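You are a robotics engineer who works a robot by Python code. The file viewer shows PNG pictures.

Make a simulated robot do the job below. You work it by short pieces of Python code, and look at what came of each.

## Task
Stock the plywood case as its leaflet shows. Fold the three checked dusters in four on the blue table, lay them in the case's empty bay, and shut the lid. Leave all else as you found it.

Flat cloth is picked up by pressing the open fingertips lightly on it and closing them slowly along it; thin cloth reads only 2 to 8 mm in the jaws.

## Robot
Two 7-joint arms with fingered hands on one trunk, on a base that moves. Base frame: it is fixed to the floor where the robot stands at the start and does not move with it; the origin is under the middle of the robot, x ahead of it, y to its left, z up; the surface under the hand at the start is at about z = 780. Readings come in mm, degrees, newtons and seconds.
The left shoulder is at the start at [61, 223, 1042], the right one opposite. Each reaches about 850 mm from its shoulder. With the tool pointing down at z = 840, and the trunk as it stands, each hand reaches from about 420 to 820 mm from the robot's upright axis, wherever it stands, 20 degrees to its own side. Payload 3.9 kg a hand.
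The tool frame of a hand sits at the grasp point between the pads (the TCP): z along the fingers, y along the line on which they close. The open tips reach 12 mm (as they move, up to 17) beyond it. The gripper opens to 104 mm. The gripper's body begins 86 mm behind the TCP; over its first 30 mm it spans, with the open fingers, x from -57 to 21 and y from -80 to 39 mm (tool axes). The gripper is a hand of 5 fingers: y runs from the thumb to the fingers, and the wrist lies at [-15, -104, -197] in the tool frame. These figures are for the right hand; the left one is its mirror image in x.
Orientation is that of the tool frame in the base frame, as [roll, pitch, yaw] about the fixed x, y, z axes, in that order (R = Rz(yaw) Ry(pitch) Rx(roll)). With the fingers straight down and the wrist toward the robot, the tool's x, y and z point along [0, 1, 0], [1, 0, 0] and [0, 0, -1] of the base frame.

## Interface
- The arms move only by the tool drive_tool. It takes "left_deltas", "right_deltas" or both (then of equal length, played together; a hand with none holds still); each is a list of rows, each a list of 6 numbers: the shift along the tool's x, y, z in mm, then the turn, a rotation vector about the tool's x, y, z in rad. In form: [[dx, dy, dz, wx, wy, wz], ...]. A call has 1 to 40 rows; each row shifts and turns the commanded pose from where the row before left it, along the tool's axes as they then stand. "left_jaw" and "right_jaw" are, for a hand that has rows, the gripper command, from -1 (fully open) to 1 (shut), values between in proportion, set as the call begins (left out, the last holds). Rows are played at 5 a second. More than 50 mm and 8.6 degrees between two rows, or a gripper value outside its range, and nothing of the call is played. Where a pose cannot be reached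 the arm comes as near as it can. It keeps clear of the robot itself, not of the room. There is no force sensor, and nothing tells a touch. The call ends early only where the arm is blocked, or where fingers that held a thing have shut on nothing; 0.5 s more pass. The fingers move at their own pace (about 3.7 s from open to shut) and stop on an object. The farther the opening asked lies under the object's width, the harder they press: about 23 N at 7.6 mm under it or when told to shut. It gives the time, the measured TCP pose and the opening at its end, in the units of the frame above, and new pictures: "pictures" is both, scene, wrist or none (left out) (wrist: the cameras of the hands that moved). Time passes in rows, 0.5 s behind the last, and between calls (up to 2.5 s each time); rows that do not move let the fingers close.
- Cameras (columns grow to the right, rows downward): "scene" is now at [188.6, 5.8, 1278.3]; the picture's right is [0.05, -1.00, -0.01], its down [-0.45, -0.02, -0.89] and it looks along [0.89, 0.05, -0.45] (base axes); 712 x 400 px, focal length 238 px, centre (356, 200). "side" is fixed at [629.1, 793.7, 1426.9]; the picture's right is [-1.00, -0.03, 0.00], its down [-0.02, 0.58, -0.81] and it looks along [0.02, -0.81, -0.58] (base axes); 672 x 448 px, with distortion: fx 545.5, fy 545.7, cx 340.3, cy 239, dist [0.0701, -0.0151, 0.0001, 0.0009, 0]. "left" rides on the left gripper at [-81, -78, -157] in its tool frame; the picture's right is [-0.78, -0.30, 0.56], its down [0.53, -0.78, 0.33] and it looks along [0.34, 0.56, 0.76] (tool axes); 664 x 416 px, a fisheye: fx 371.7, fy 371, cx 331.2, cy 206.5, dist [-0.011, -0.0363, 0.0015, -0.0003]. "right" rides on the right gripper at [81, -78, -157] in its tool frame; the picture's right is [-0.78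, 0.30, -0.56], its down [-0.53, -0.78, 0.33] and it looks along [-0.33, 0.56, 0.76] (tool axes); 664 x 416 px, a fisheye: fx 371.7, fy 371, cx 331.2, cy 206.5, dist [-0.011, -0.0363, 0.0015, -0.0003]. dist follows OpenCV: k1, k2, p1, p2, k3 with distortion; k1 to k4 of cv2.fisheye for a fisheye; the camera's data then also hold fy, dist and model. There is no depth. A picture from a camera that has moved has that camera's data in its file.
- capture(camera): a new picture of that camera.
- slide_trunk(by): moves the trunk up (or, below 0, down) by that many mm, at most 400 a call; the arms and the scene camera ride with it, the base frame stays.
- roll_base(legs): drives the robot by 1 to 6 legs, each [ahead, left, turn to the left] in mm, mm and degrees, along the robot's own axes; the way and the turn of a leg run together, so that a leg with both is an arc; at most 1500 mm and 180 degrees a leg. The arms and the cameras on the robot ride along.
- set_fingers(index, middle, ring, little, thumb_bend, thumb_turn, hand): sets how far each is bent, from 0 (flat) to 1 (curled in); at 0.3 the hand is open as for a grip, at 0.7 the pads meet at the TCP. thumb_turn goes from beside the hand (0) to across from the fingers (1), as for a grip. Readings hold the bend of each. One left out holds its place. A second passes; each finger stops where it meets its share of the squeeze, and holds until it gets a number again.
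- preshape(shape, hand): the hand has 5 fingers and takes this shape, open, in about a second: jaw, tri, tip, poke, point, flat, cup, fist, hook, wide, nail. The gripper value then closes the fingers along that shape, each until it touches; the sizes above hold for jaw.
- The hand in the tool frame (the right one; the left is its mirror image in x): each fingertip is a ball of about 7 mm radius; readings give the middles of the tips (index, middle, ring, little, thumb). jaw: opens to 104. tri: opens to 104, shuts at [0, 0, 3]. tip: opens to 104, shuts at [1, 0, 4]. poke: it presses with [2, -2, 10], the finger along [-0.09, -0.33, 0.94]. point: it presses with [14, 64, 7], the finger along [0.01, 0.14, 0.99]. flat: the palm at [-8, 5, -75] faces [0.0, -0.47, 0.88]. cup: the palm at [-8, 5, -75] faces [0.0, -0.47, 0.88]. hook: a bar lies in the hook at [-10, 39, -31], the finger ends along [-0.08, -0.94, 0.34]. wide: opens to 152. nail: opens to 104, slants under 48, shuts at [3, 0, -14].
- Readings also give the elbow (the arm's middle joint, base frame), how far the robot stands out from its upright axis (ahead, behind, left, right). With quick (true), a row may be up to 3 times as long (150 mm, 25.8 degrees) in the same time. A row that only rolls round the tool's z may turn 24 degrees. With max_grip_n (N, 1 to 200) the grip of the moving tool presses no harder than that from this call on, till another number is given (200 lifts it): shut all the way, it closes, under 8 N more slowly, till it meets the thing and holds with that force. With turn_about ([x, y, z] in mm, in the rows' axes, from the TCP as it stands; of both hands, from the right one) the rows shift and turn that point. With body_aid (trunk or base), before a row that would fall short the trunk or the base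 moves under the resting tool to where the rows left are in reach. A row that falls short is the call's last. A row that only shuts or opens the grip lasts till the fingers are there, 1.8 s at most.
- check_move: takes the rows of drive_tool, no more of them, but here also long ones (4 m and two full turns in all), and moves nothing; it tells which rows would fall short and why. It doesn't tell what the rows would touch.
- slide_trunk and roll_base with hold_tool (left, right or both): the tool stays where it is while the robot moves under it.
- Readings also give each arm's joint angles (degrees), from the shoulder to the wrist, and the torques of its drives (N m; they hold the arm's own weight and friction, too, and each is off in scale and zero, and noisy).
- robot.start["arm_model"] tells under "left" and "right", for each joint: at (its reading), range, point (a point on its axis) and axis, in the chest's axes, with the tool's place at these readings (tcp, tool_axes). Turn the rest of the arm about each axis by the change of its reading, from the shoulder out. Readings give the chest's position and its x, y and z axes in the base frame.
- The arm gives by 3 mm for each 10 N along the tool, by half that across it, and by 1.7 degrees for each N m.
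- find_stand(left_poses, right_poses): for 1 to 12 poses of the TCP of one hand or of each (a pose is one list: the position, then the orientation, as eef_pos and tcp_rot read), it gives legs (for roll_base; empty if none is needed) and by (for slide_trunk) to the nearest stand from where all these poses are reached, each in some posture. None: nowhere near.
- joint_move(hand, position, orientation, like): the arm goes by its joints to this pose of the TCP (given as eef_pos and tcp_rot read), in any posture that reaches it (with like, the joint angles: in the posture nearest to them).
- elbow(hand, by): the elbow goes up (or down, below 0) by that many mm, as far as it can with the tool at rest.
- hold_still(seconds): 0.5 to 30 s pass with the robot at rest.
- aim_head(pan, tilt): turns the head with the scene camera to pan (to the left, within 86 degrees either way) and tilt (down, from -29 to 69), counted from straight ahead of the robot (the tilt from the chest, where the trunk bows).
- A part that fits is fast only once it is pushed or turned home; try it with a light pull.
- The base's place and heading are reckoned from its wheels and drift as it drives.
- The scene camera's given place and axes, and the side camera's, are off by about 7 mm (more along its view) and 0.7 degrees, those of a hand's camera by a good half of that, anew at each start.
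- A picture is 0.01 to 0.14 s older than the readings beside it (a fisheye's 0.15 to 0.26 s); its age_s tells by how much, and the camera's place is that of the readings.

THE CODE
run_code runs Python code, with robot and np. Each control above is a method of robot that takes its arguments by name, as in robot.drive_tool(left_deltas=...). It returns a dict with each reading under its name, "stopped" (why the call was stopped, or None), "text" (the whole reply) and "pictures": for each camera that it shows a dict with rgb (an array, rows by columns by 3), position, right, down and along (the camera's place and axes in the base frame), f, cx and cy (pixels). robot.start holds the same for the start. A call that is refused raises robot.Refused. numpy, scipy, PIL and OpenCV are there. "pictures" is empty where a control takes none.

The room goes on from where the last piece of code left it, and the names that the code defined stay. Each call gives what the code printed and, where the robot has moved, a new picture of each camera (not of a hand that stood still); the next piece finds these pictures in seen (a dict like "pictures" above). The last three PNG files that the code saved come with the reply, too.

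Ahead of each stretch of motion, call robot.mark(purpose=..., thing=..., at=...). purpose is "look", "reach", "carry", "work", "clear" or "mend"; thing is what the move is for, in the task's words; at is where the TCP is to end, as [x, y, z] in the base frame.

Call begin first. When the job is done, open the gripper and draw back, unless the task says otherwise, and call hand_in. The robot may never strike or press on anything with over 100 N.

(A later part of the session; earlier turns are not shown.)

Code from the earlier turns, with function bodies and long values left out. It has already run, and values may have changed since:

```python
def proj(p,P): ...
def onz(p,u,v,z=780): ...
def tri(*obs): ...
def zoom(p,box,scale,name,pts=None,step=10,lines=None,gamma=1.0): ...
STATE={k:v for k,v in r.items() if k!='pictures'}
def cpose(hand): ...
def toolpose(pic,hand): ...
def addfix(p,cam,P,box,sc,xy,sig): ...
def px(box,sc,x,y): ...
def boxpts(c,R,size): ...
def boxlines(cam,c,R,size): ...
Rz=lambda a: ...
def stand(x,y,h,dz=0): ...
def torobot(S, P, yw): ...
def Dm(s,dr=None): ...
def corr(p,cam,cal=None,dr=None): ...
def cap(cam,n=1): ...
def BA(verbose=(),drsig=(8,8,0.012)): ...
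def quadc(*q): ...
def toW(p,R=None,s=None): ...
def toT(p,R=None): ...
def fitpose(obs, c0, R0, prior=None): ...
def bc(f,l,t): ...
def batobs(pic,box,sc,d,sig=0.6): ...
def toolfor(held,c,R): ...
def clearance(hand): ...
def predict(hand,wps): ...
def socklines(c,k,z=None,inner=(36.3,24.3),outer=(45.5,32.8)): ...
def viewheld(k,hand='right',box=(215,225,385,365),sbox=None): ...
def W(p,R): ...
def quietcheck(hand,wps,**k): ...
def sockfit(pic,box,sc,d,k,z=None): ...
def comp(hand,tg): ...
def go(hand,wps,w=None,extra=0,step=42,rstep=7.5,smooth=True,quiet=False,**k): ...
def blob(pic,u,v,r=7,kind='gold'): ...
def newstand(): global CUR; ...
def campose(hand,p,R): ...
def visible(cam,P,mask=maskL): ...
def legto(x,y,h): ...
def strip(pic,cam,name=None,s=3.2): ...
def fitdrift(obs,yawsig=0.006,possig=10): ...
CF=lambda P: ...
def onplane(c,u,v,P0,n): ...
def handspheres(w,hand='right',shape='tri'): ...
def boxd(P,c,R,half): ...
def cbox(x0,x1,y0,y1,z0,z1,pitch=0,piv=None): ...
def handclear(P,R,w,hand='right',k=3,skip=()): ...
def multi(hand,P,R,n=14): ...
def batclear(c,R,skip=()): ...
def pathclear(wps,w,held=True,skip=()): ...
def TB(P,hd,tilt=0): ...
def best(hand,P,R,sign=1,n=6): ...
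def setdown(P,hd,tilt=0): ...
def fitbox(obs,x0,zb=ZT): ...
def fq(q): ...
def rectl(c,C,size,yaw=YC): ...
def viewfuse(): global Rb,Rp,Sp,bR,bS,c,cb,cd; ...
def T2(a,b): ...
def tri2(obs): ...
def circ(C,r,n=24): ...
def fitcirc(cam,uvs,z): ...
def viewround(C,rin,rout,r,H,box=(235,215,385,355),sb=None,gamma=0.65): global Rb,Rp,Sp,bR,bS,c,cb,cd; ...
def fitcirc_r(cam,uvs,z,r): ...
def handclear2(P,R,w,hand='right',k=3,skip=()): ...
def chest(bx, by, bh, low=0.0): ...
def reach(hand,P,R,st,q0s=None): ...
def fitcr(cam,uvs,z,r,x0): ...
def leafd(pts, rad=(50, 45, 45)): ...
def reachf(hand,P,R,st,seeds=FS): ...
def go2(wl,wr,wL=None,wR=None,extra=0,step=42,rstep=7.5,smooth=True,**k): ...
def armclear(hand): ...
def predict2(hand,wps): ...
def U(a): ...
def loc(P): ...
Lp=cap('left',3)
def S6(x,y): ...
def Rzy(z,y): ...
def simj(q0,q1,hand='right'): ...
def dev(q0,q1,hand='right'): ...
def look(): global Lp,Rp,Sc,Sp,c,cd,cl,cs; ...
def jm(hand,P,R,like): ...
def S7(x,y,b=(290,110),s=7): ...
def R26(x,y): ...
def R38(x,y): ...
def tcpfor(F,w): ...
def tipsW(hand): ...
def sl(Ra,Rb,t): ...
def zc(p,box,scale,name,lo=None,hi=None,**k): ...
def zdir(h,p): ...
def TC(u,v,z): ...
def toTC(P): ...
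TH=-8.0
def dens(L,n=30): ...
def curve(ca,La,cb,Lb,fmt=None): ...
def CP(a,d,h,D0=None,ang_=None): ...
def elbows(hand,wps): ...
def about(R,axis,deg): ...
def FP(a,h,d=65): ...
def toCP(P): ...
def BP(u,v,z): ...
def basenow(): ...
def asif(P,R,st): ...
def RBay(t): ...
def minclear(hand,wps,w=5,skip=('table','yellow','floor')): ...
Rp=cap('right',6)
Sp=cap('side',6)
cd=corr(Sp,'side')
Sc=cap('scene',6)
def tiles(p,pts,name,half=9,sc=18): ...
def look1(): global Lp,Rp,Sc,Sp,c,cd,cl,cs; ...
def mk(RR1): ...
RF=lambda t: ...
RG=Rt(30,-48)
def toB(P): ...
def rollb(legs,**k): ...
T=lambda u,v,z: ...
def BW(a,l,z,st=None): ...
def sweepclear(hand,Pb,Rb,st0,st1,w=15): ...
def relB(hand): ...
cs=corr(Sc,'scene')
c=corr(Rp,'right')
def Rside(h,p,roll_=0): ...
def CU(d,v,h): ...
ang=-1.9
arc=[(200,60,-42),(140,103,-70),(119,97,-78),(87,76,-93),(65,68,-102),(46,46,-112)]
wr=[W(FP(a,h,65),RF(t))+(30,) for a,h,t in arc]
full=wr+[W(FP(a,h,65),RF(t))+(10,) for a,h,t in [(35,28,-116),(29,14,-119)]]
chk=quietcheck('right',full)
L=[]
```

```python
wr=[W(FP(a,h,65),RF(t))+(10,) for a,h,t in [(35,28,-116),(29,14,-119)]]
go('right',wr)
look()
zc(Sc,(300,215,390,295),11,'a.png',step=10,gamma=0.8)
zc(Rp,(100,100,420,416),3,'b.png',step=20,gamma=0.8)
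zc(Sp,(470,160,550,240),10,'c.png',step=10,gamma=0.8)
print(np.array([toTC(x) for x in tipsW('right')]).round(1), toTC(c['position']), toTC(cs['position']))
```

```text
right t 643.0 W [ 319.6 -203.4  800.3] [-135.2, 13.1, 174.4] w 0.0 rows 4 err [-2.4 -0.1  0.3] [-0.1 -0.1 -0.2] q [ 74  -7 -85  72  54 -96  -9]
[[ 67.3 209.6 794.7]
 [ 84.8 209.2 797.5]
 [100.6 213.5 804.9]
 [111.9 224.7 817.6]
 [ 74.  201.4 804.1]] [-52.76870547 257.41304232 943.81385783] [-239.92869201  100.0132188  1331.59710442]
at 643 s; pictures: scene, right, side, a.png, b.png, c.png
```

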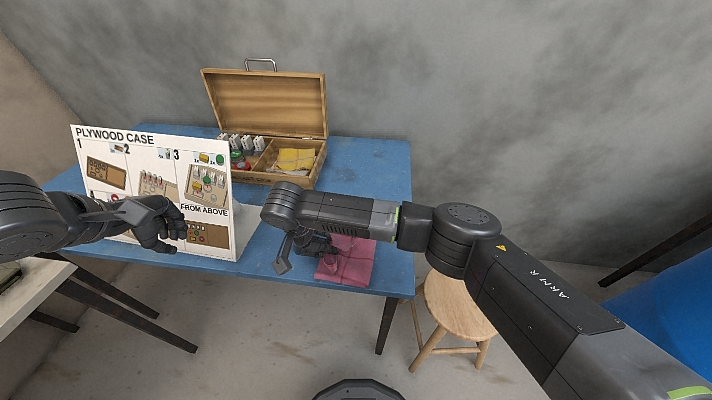

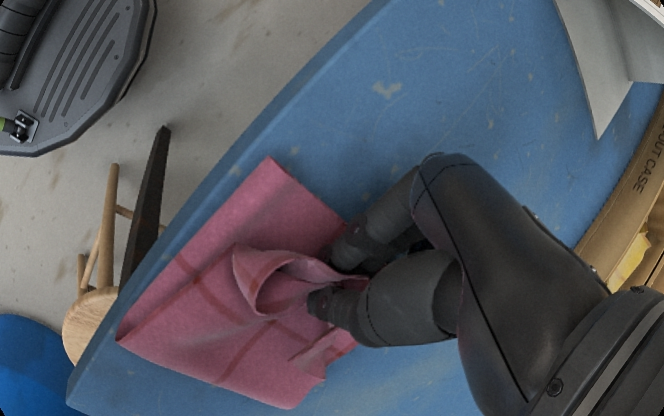

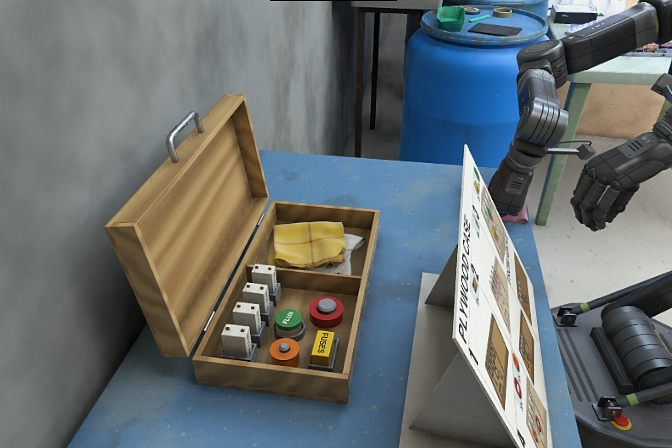

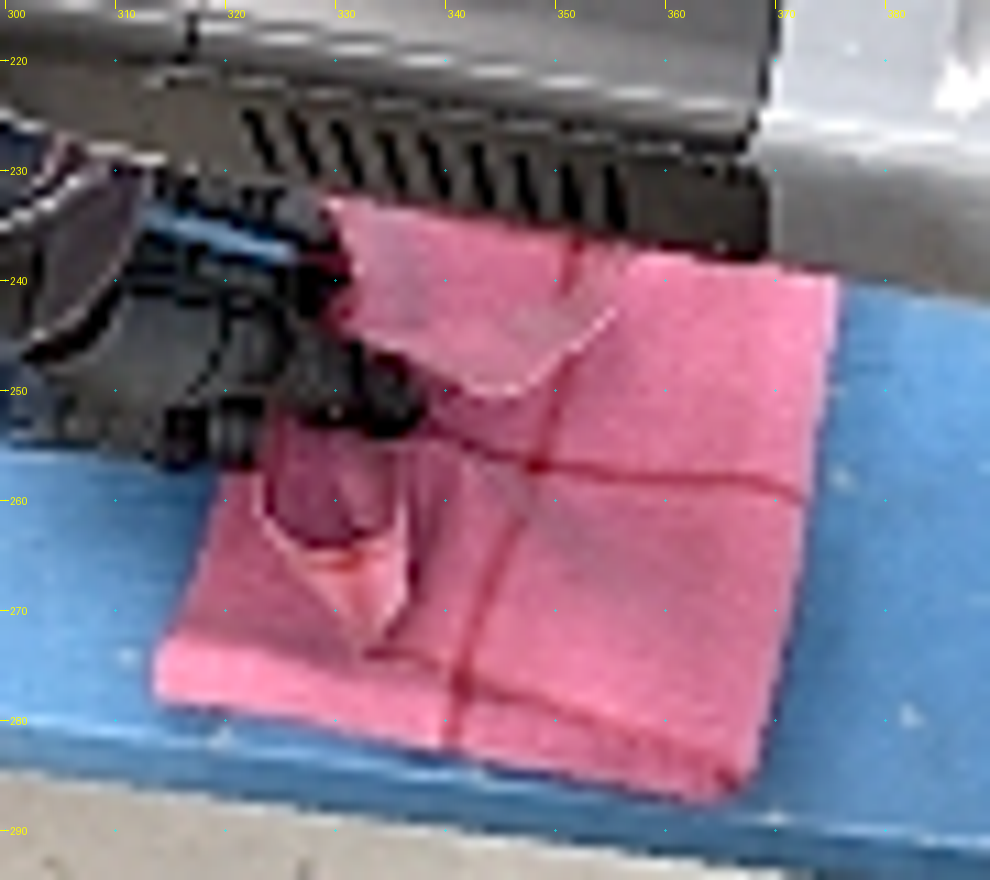

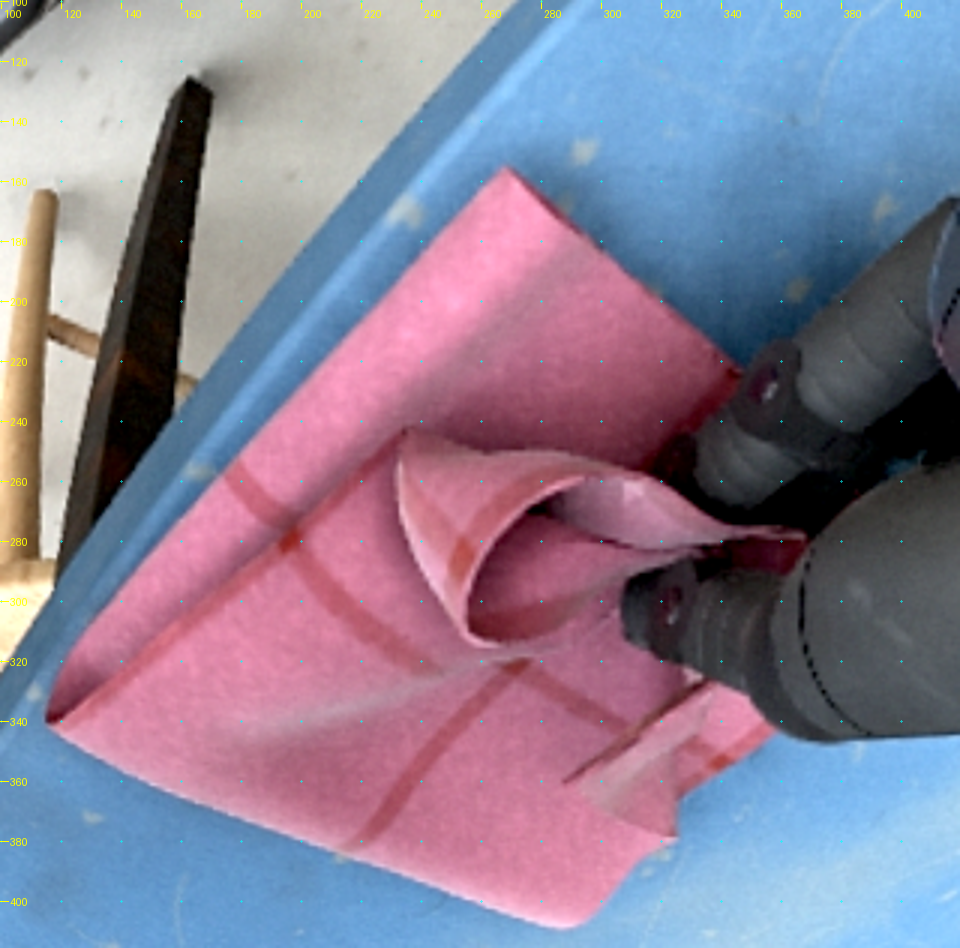

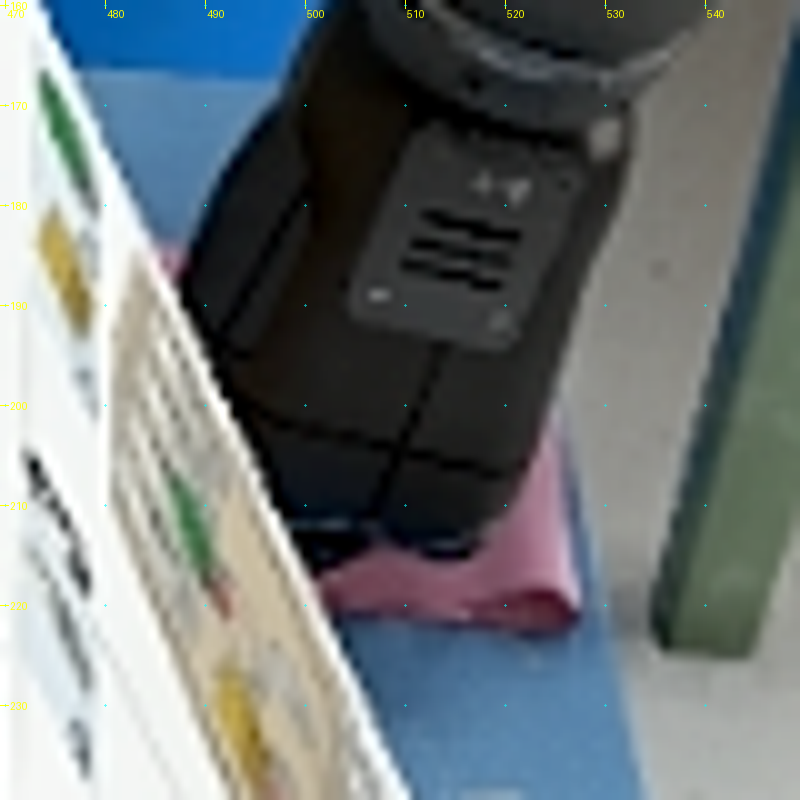

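```python
for nm,a,b in [('X',(271,322),(348.3,256.8)),('crease end',(254,284),(331,265)),('bend',(235,243),(333,274)),('line@crease',(196,280),(341.5,276.7)),('loop right',(257,312),(336.5,263)),('crease near',(116,340),(367.5,285.5)),('NL',(268,156),(313.5,276))]:
    X,r=tri((c,*a),(cs,*b)); print(nm,toTC(X).round(0),r)
print(STATE['right_joint angles'])
print([ (j['range']) for j in robot.start['arm_model']['right']['joints']] if 'joints' in robot.start['arm_model']['right'] else robot.start['arm_model']['right'])
```

```text
X [ 73. 167. 788.] [[0.1, 0.1], [0.0, 0.0]]
crease end [ 26. 200. 822.] [[1.4, 1.0], [0.0, 0.3]]
bend [ 23. 197. 786.] [[-0.8, -0.7], [0.0, -0.2]]
line@crease [ 15. 174. 796.] [[-1.4, -1.3], [0.1, -0.4]]
loop right [ 35. 188. 822.] [[-2.2, -1.2], [-0.0, -0.5]]
crease near [  2. 110. 793.] [[-0.0, -0.0], [0.0, -0.0]]
NL [  6. 241. 793.] [[2.2, 2.9], [-0.3, 0.7]]
[74.1, -7.2, -85.2, 72.2, 54.4, -96.0, -9.1]
{'at': [127.27, 37.32, -74.33, 112.03, -93.91, 101.78, -106.69], 'range': [[-66.0, 170.0], [-23.0, 147.0], [-147.0, 147.0], [2.0, 144.0], [-164.0, 164.0], [-115.0, 115.0], [-172.0, 172.0]], 'point': [[38.1, -154.0, 0.3], [38.1, -223.5, 0.3], [100.2, -283.1, 47.7], [251.2, -406.8, 169.7], [269.1, -321.6, 216.5], [277.5, -128.9, 287.8], [318.0, -128.9, 250.6]], 'axis': [[0.0001, -1.0, -0.0004], [0.607, 0.0004, -0.7947], [0.6321, -0.6064, 0.4825], [-0.7146, -0.2152, 0.6657], [0.0409, 0.9371, 0.3468], [-0.6481, 0.289, -0.7046], [0.7361, 0.0004, -0.6769]], 'slides': [False, False, False, False, False, False, False], 'tcp': [415.9, -113.8, 112.7], 'tool_axes': [[0.001, 1.0, 0.0017], [0.9836, -0.0012, 0.1805], [0.1805, 0.0015, -0.9836]]}
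at 643 s; pictures: none, as the robot has not moved
```

```python
robot.mark(purpose='clear',thing='pink duster',at=[float(x) for x in FP(27,21,65)])
go('right',[W(FP(27,21,65),RF(-119))+(4,)],w=15,extra=3)
look()
zc(Sc,(300,215,390,295),11,'a.png',step=10,gamma=0.8)
zc(Rp,(100,100,420,416),3,'b.png',step=20,gamma=0.8)
print(np.array([toTC(x) for x in tipsW('right')]).round(1))
```

```text
right t 644.4 W [ 320.1 -201.1  807.4] [-135.3, 13.1, 174.5] w 15.6 rows 5 err [-2.2  0.3  0.4] [-0.2 -0.2 -0.3] q [ 77  -8 -88  72  58 -95  -8]
[[ 69.5 221.  793.6]
 [ 86.1 221.5 797.5]
 [101.5 227.1 803.2]
 [112.6 237.9 813.7]
 [ 72.  199.2 816.4]]
at 644 s; pictures: scene, right, side, a.png, b.png
```

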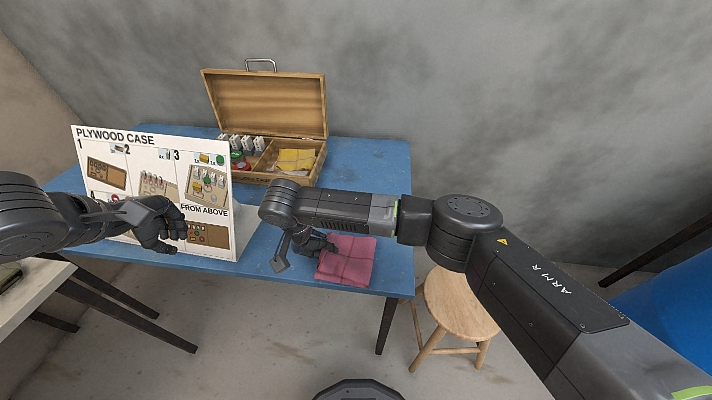

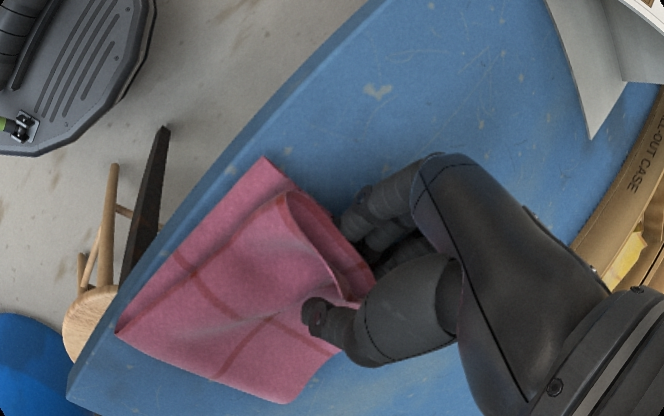

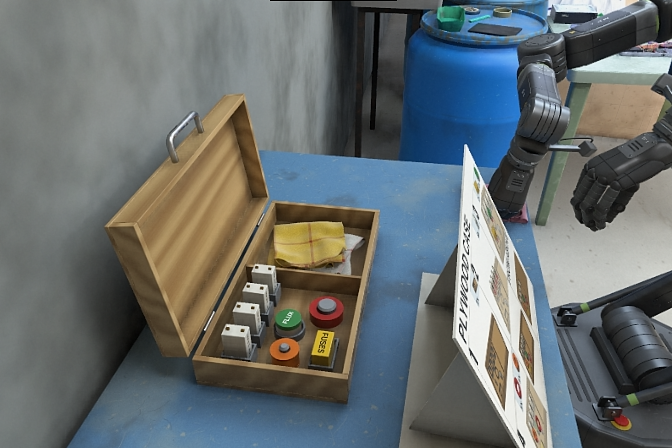

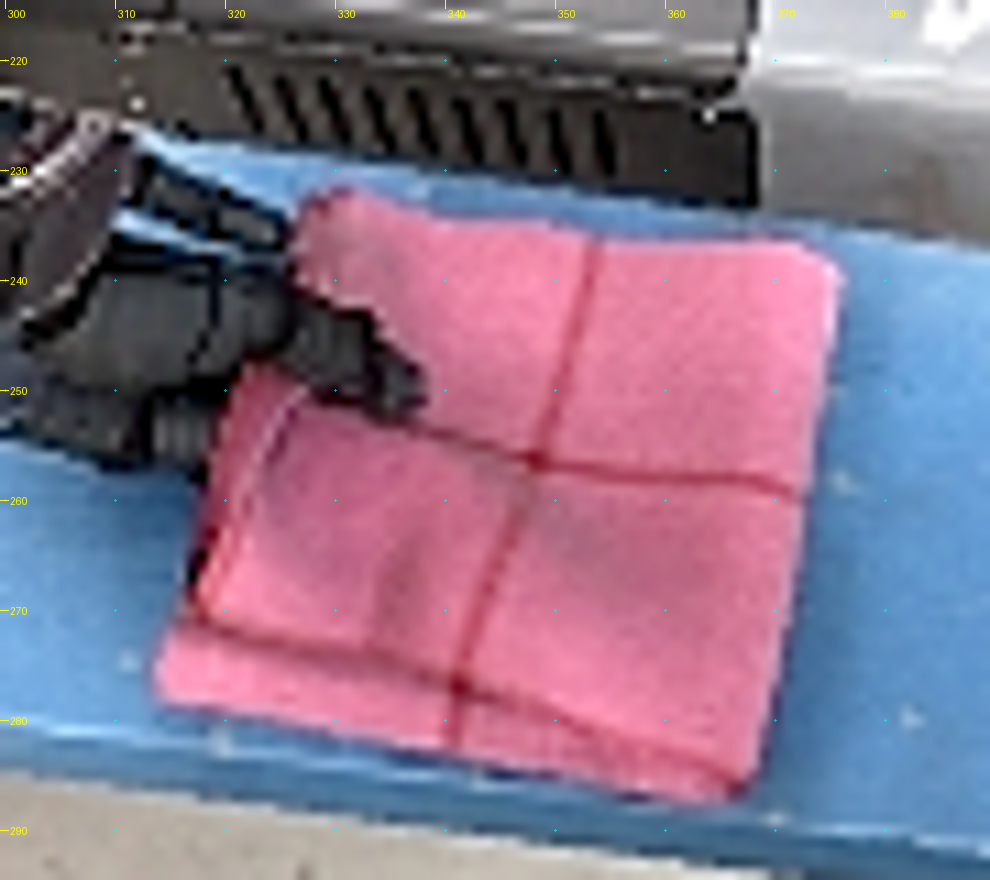

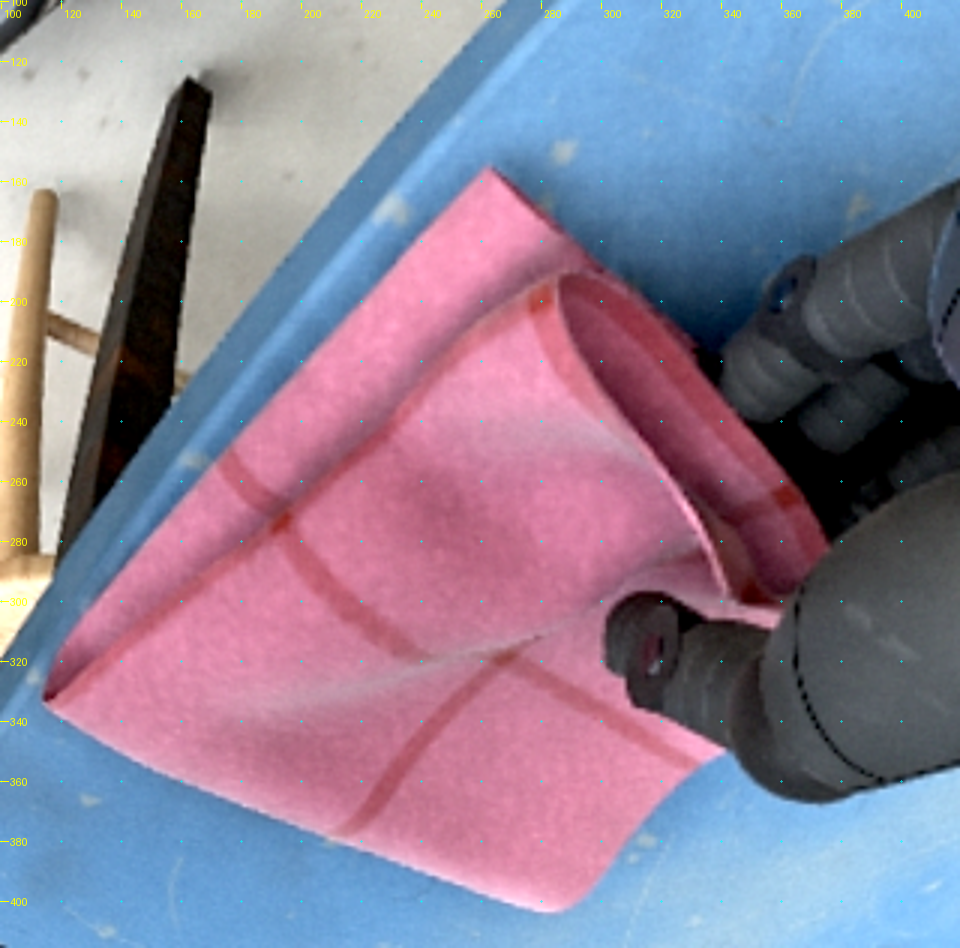

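```python
w1=[W(FP(-15,21,76),RF(-119))+(14,),W(FP(-28,45,100),RF(-112))+(22,)]
Rm=RF(-112)
w2=[W(FP(15,85,135),sl(Rm,RG,.3))+(30,),W(TC(-45,160,845),sl(Rm,RG,.8))+(30,)]
print(quietcheck('right',w1+w2),minclear('right',w1+w2,62,skip=('yellow','floor'))[:3])
robot.mark(purpose='clear',thing='pink duster',at=[float(x) for x in FP(-28,45,100)])
go('right',w1)
robot.mark(purpose='reach',thing='pink duster',at=[float(x) for x in TC(-45,160,845)])
go('right',w2,w=62)
look()
zc(Sc,(290,205,400,305),9,'a.png',step=10,gamma=0.8)
zoom(Rp,(0,0,664,416),1.6,'b.png',step=0,gamma=0.8)
zc(Sp,(470,160,550,240),10,'c.png',step=10,gamma=0.8)
```

```text
every row is in reach [('table', -13.0), ('leaf', 91.9), ('front', 200.4)]
right t 645.9 W [ 295.2 -141.4  831.6] [-142.1, 14.2, 172.8] w 15.6 rows 5 err [-2.1 -0.3  0.6] [ 0.1 -0.3 -0.1] q [ 80 -13 -88  73  61 -91  -1]
right t 648.8 W [ 193.6 -236.4  845.5] [147.0, 9.2, 124.9] w 61.4 rows 11 err [-2.3  0.9  0.5] [ 0.   0.  -0.1] q [ 50  32 -97 139 -25 -76  65]
at 649 s; pictures: scene, right, side, a.png, b.png, c.png
```

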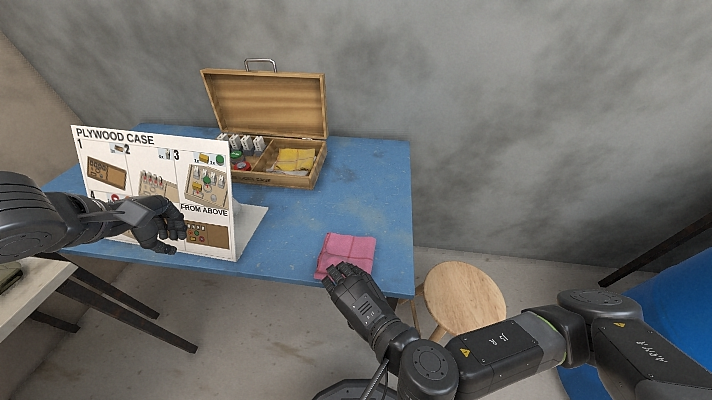

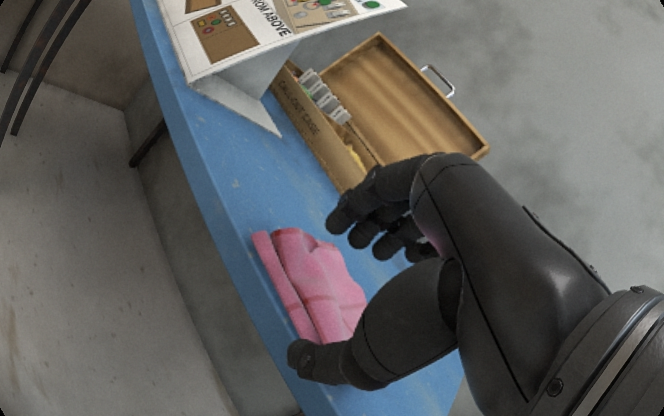

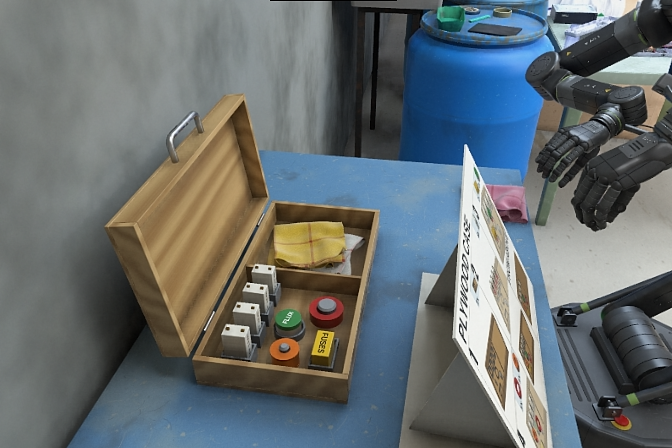

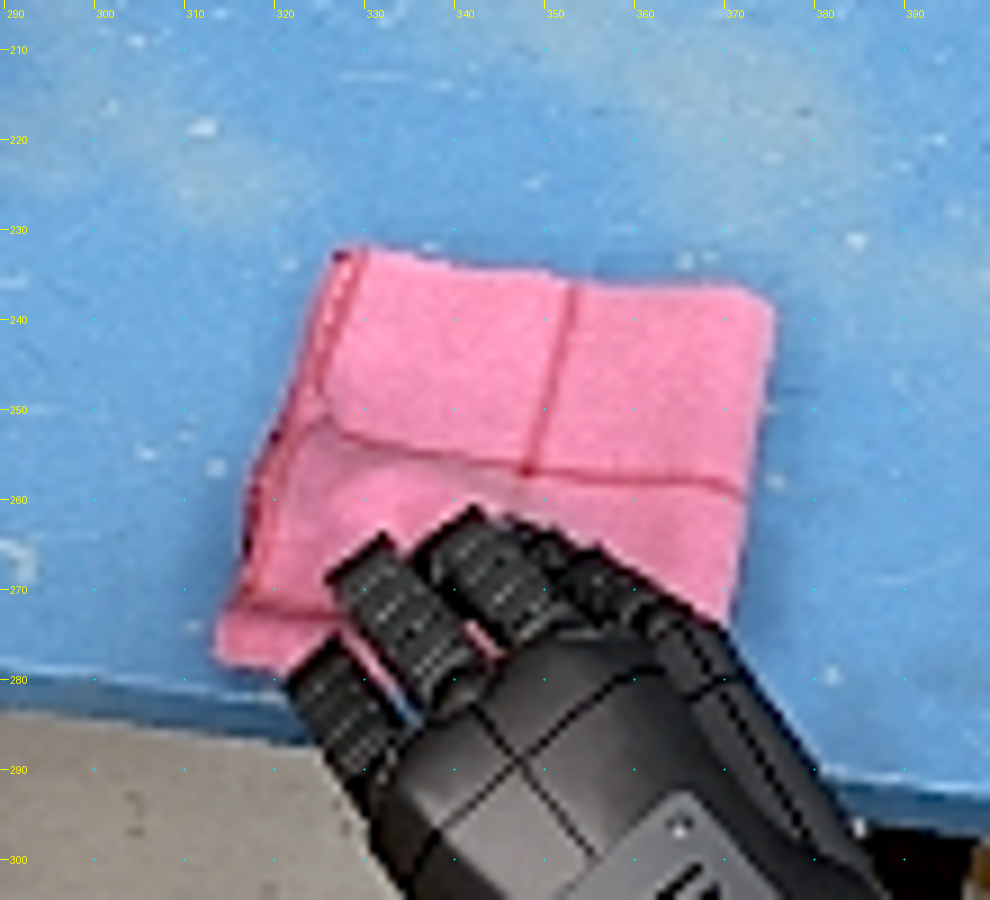

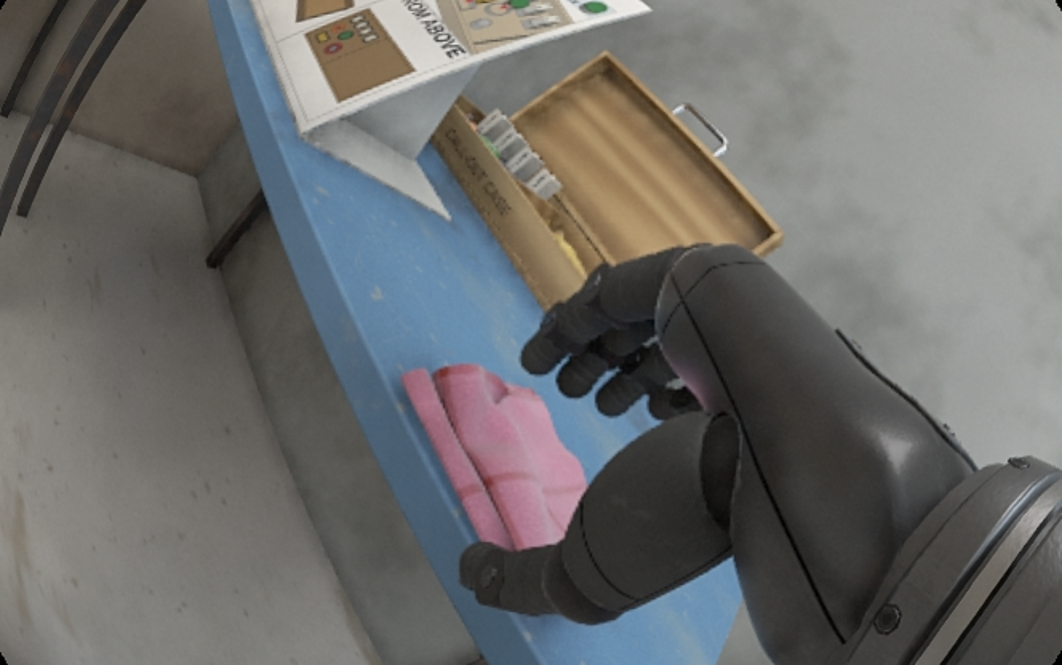

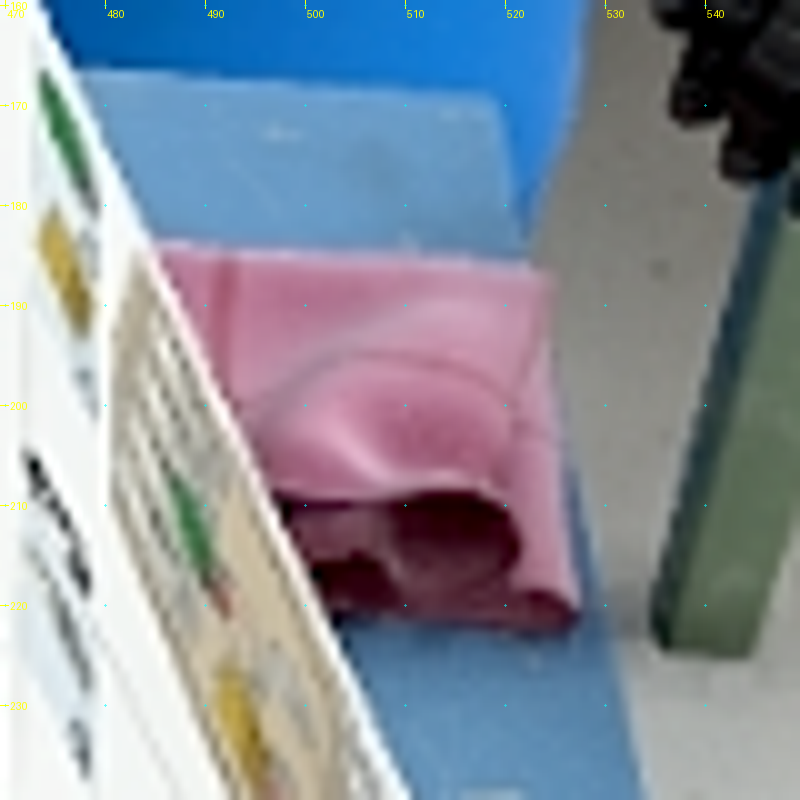

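```python
P=TC(9,158,760.5)
print([toTC(P+RG@np.array(t)).round(0).tolist() for t in STATE['right_fingertips']])
for nm,a,b in [('line@crease up',(304,300),None)]:
    pass
zc(Rp,(230,210,390,360),6,'b.png',step=10,gamma=0.8)
wp=[W(TC(-22,158,825),RG)+(25,),W(TC(2,158,795),RG)+(20,),W(TC(9,158,773),RG)+(10,),W(TC(9,158,760.5),RG)+(5,)]
wd=[W(TC(-25,158,760.5),RG)+(7,)]
print(quietcheck('right',wp+wd))
```

```text
[[28.0, 180.0, 786.0], [39.0, 167.0, 786.0], [46.0, 152.0, 787.0], [51.0, 135.0, 798.0], [-10.0, 143.0, 730.0]]
every row is in reach
at 649 s; pictures: scene, side, b.png
```

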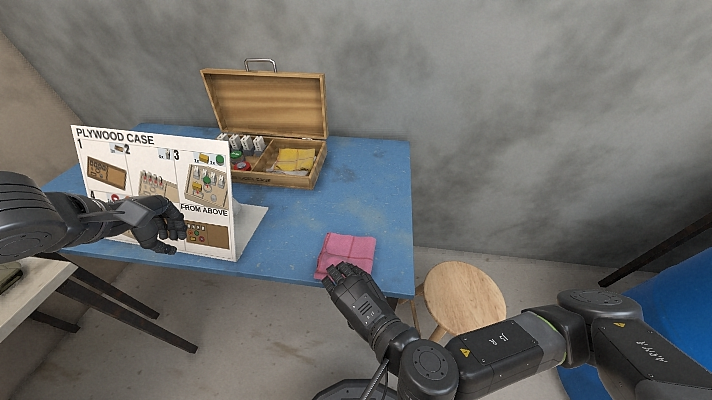

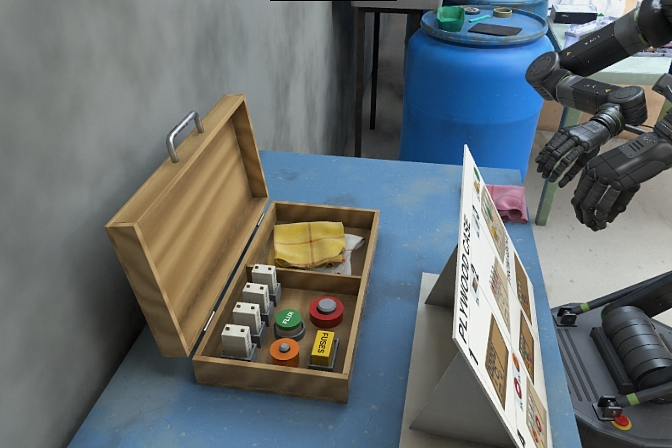

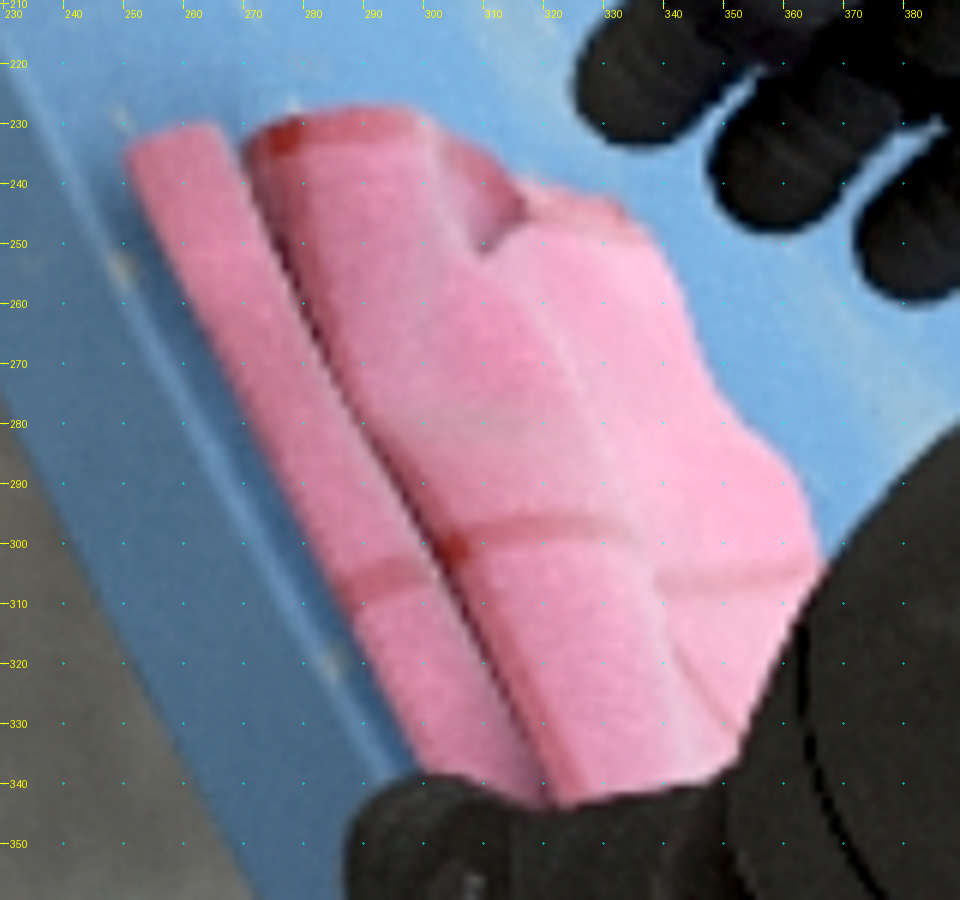

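```python
robot.mark(purpose='reach',thing='pink duster',at=[float(x) for x in TC(-23,158,760.5)])
go('right',wp)
go('right',[W(TC(-23,158,760.5),RG)+(7,)])
look()
zc(Sc,(290,205,400,325),8,'a.png',step=10,gamma=0.8)
zc(Rp,(180,100,480,416),3,'b.png',step=20,gamma=0.8)
zc(Sp,(470,160,560,240),10,'c.png',step=10,gamma=0.8)
print(np.array([toTC(x) for x in tipsW('right')]).round(1))
```

```text
right t 651.1 W [ 246.2 -246.8  762.9] [131.8, 0.1, 116.7] w 62.2 rows 10 err [-2.9  0.1  2.4] [-0.2 -0.  -0.1] q [ 38  34 -98 115 -61 -61 100]
right t 652.6 W [ 215.  -242.9  762.7] [131.7, 0.1, 116.6] w 62.0 rows 5 err [-2.4 -0.5  2.2] [-0.3 -0.1 -0. ] q [  36   34 -100  118  -64  -64   98]
[[ -7.4 179.5 788.7]
 [  4.7 166.  789.5]
 [ 11.3 150.8 789.8]
 [ 16.  134.2 800.6]
 [-43.9 142.  731.6]]
at 653 s; pictures: scene, right, side, a.png, b.png, c.png
```

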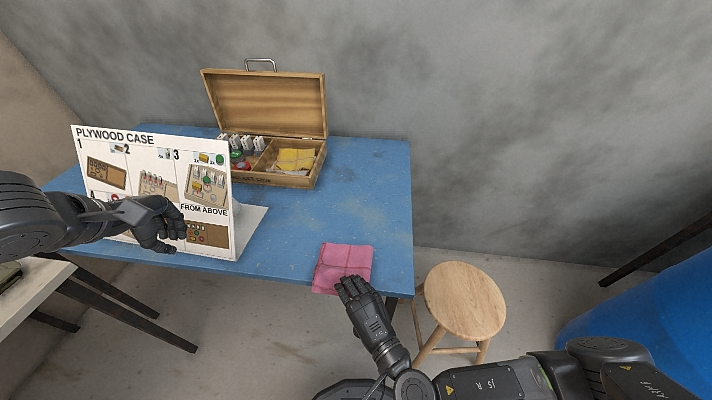

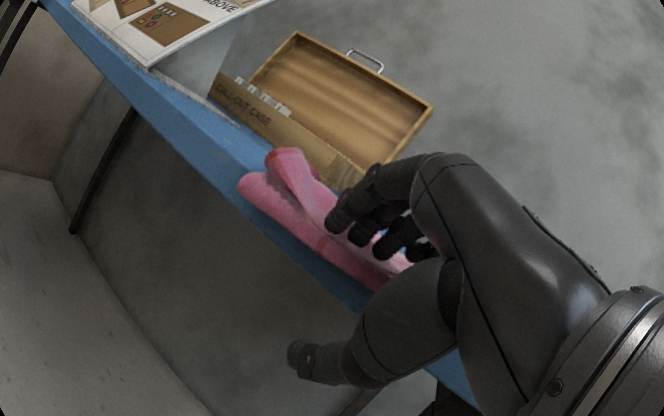

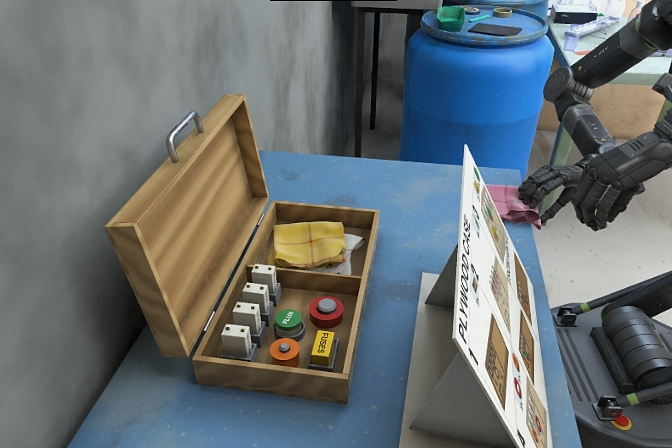

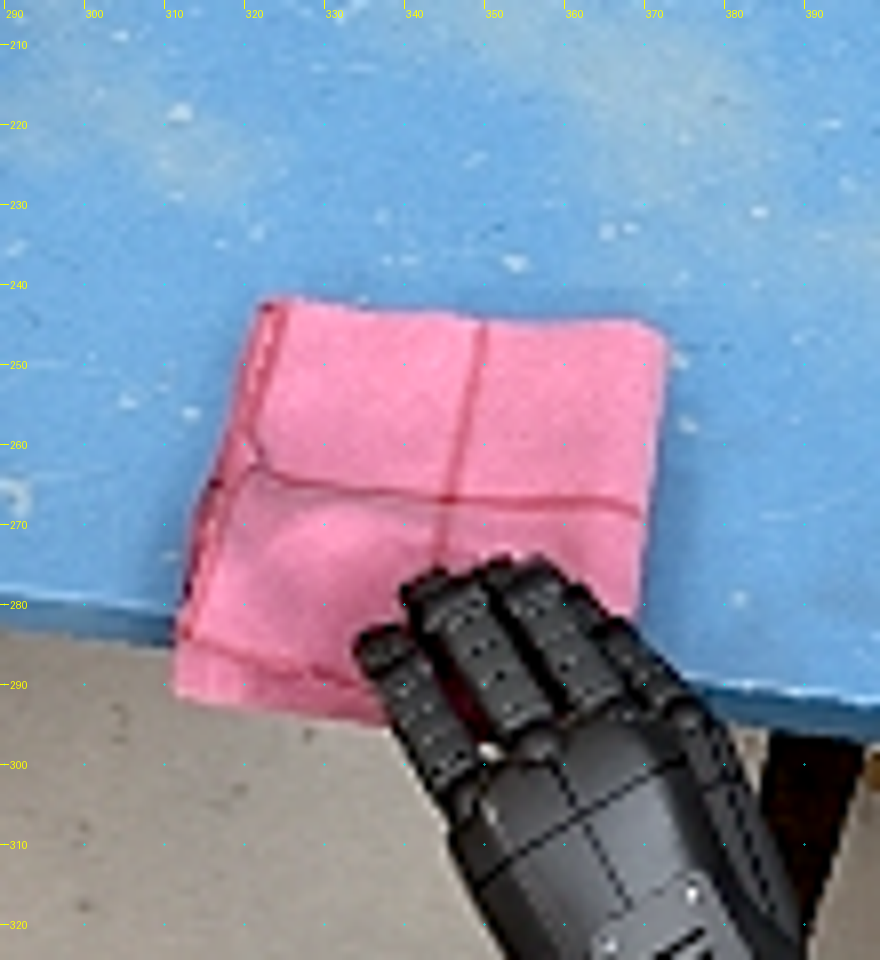

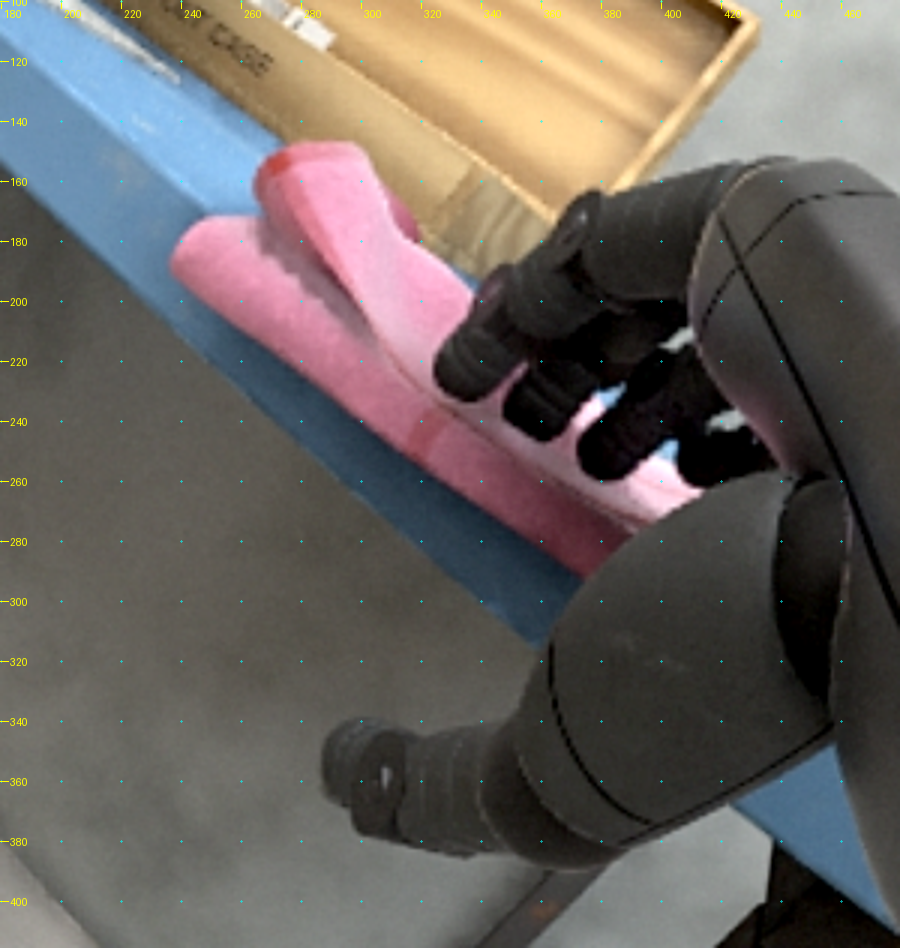

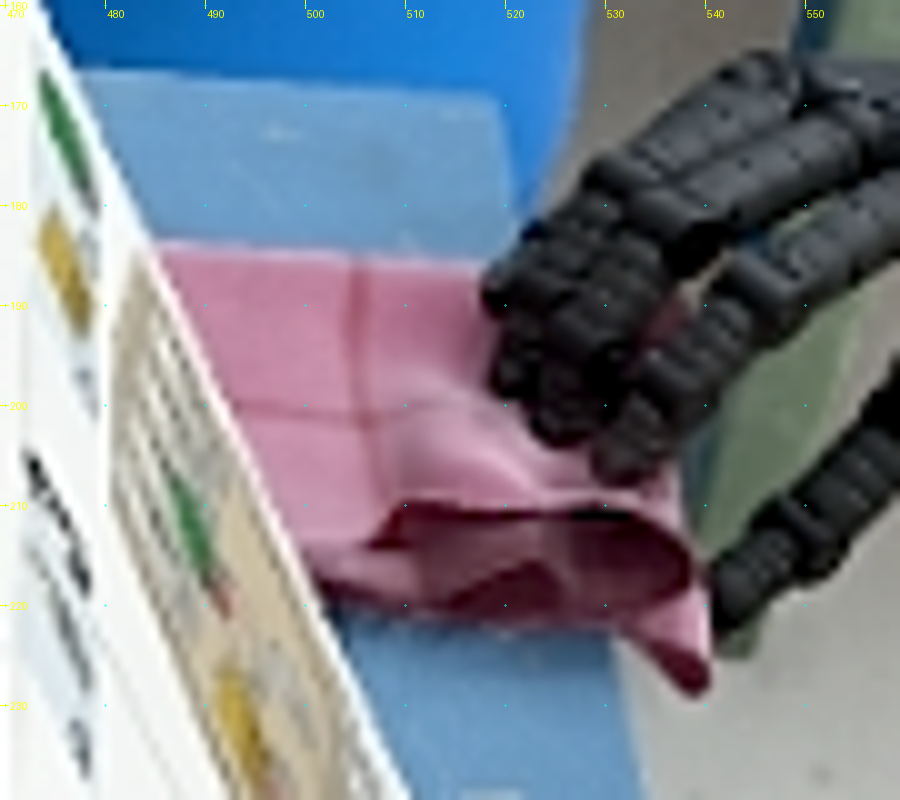

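```python
X,r=tri((c,237,188),(cd,539.5,227.5),(cs,311.3,291.3));print(toTC(X).round(0),r)
X,r=tri((c,265,163),(cd,538.3,216),(cs,312,285));print(toTC(X).round(0),r)
for vv in (170,174): print([toTC(onplane(c,*uv,TC(0,vv,0),U(TH+90))).round(0).tolist() for uv in [(316,249),(327,235)]])
print(toTC(onz(cs,350,244.3,z=790)).round(0),toTC(onz(cs,345.3,266.7,z=788)).round(0))
def tp(P,w): return [toTC(P+RG@np.array(t)).round(0).tolist() for t in ([6,7+w/2,4],[-11,7+w/2,4],[0,-8-w/2,3])]
for u,v,z,w in [(-13,160,774,62),(-13,160,774,50),(-4,168,783,30),(-4.5,168,791,4),(-6,164,772,62),(-3,168,779,45),(-4,168,786,25)]:
    print(u,v,z,w,tp(TC(u,v,z),w))
```

```text
[-20. 240. 770.] [[1.7, -2.2], [0.6, 1.1], [0.8, -0.4]]
[-14. 236. 793.] [[4.2, -2.8], [1.0, 2.0], [0.9, -0.6]]
[[-40.0, 170.0, 776.0], [-40.0, 170.0, 785.0]]
[[-26.0, 174.0, 773.0], [-26.0, 174.0, 783.0]]
[109. 167. 790.] [ 44. 169. 788.]
-13 160 774 62 [[6.0, 182.0, 800.0], [16.0, 169.0, 800.0], [-32.0, 145.0, 743.0]]
-13 160 774 50 [[3.0, 180.0, 795.0], [13.0, 166.0, 795.0], [-29.0, 148.0, 747.0]]
-4 168 783 30 [[6.0, 184.0, 797.0], [17.0, 170.0, 797.0], [-14.0, 160.0, 764.0]]
-4.5 168 791 4 [[-1.0, 178.0, 795.0], [9.0, 165.0, 795.0], [-8.0, 165.0, 782.0]]
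-6 164 772 62 [[13.0, 186.0, 798.0], [23.0, 173.0, 798.0], [-25.0, 149.0, 741.0]]
-3 168 779 45 [[11.0, 187.0, 798.0], [22.0, 173.0, 798.0], [-17.0, 157.0, 754.0]]
-4 168 786 25 [[5.0, 183.0, 798.0], [15.0, 169.0, 798.0], [-13.0, 161.0, 769.0]]
at 653 s; pictures: none, as the robot has not moved
```

```python
robot.mark(purpose='reach',thing='pink duster',at=[float(x) for x in TC(-4.5,168,791)])
go('right',[W(TC(-28,158,760.5),RG)+(5,),W(TC(-27,158,769),RG)+(8,),W(TC(-9,163,773),RG)+(12,)],smooth=False)
go('right',[W(TC(-4,168,781),RG)+(3.5,),W(TC(-4.5,168,791),RG)+(2.2,)],w=0,extra=5,max_grip_n=16)
look()
zc(Sc,(290,205,400,325),8,'a.png',step=10,gamma=0.8)
zc(Rp,(180,130,480,416),3,'b.png',step=20,gamma=0.8)
zc(Sp,(470,160,560,240),10,'c.png',step=10,gamma=0.8)
print(np.array([toTC(x) for x in tipsW('right')]).round(1))
```

```text
right t 654.6 W [ 230.1 -239.4  773.2] [132.0, 0.1, 116.6] w 61.6 rows 4 err [-1.9 -0.1  0.2] [ 0.  -0.1 -0. ] q [ 37  34 -98 118 -60 -63  96]
right t 657.7 W [ 234.7 -235.5  792.2] [131.8, 0.1, 116.7] w 0.0 rows 13 err [-2.4 -0.5  1.2] [-0.2 -0.  -0.1] q [ 39  33 -98 121 -57 -64  94]
[[ -5.4 177.3 793. ]
 [  4.5 161.8 792.6]
 [ 12.3 145.9 792.4]
 [ 12.4 129.2 800.3]
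 [ -9.6 164.7 782.4]]
at 658 s; pictures: scene, right, side, a.png, b.png, c.png
```

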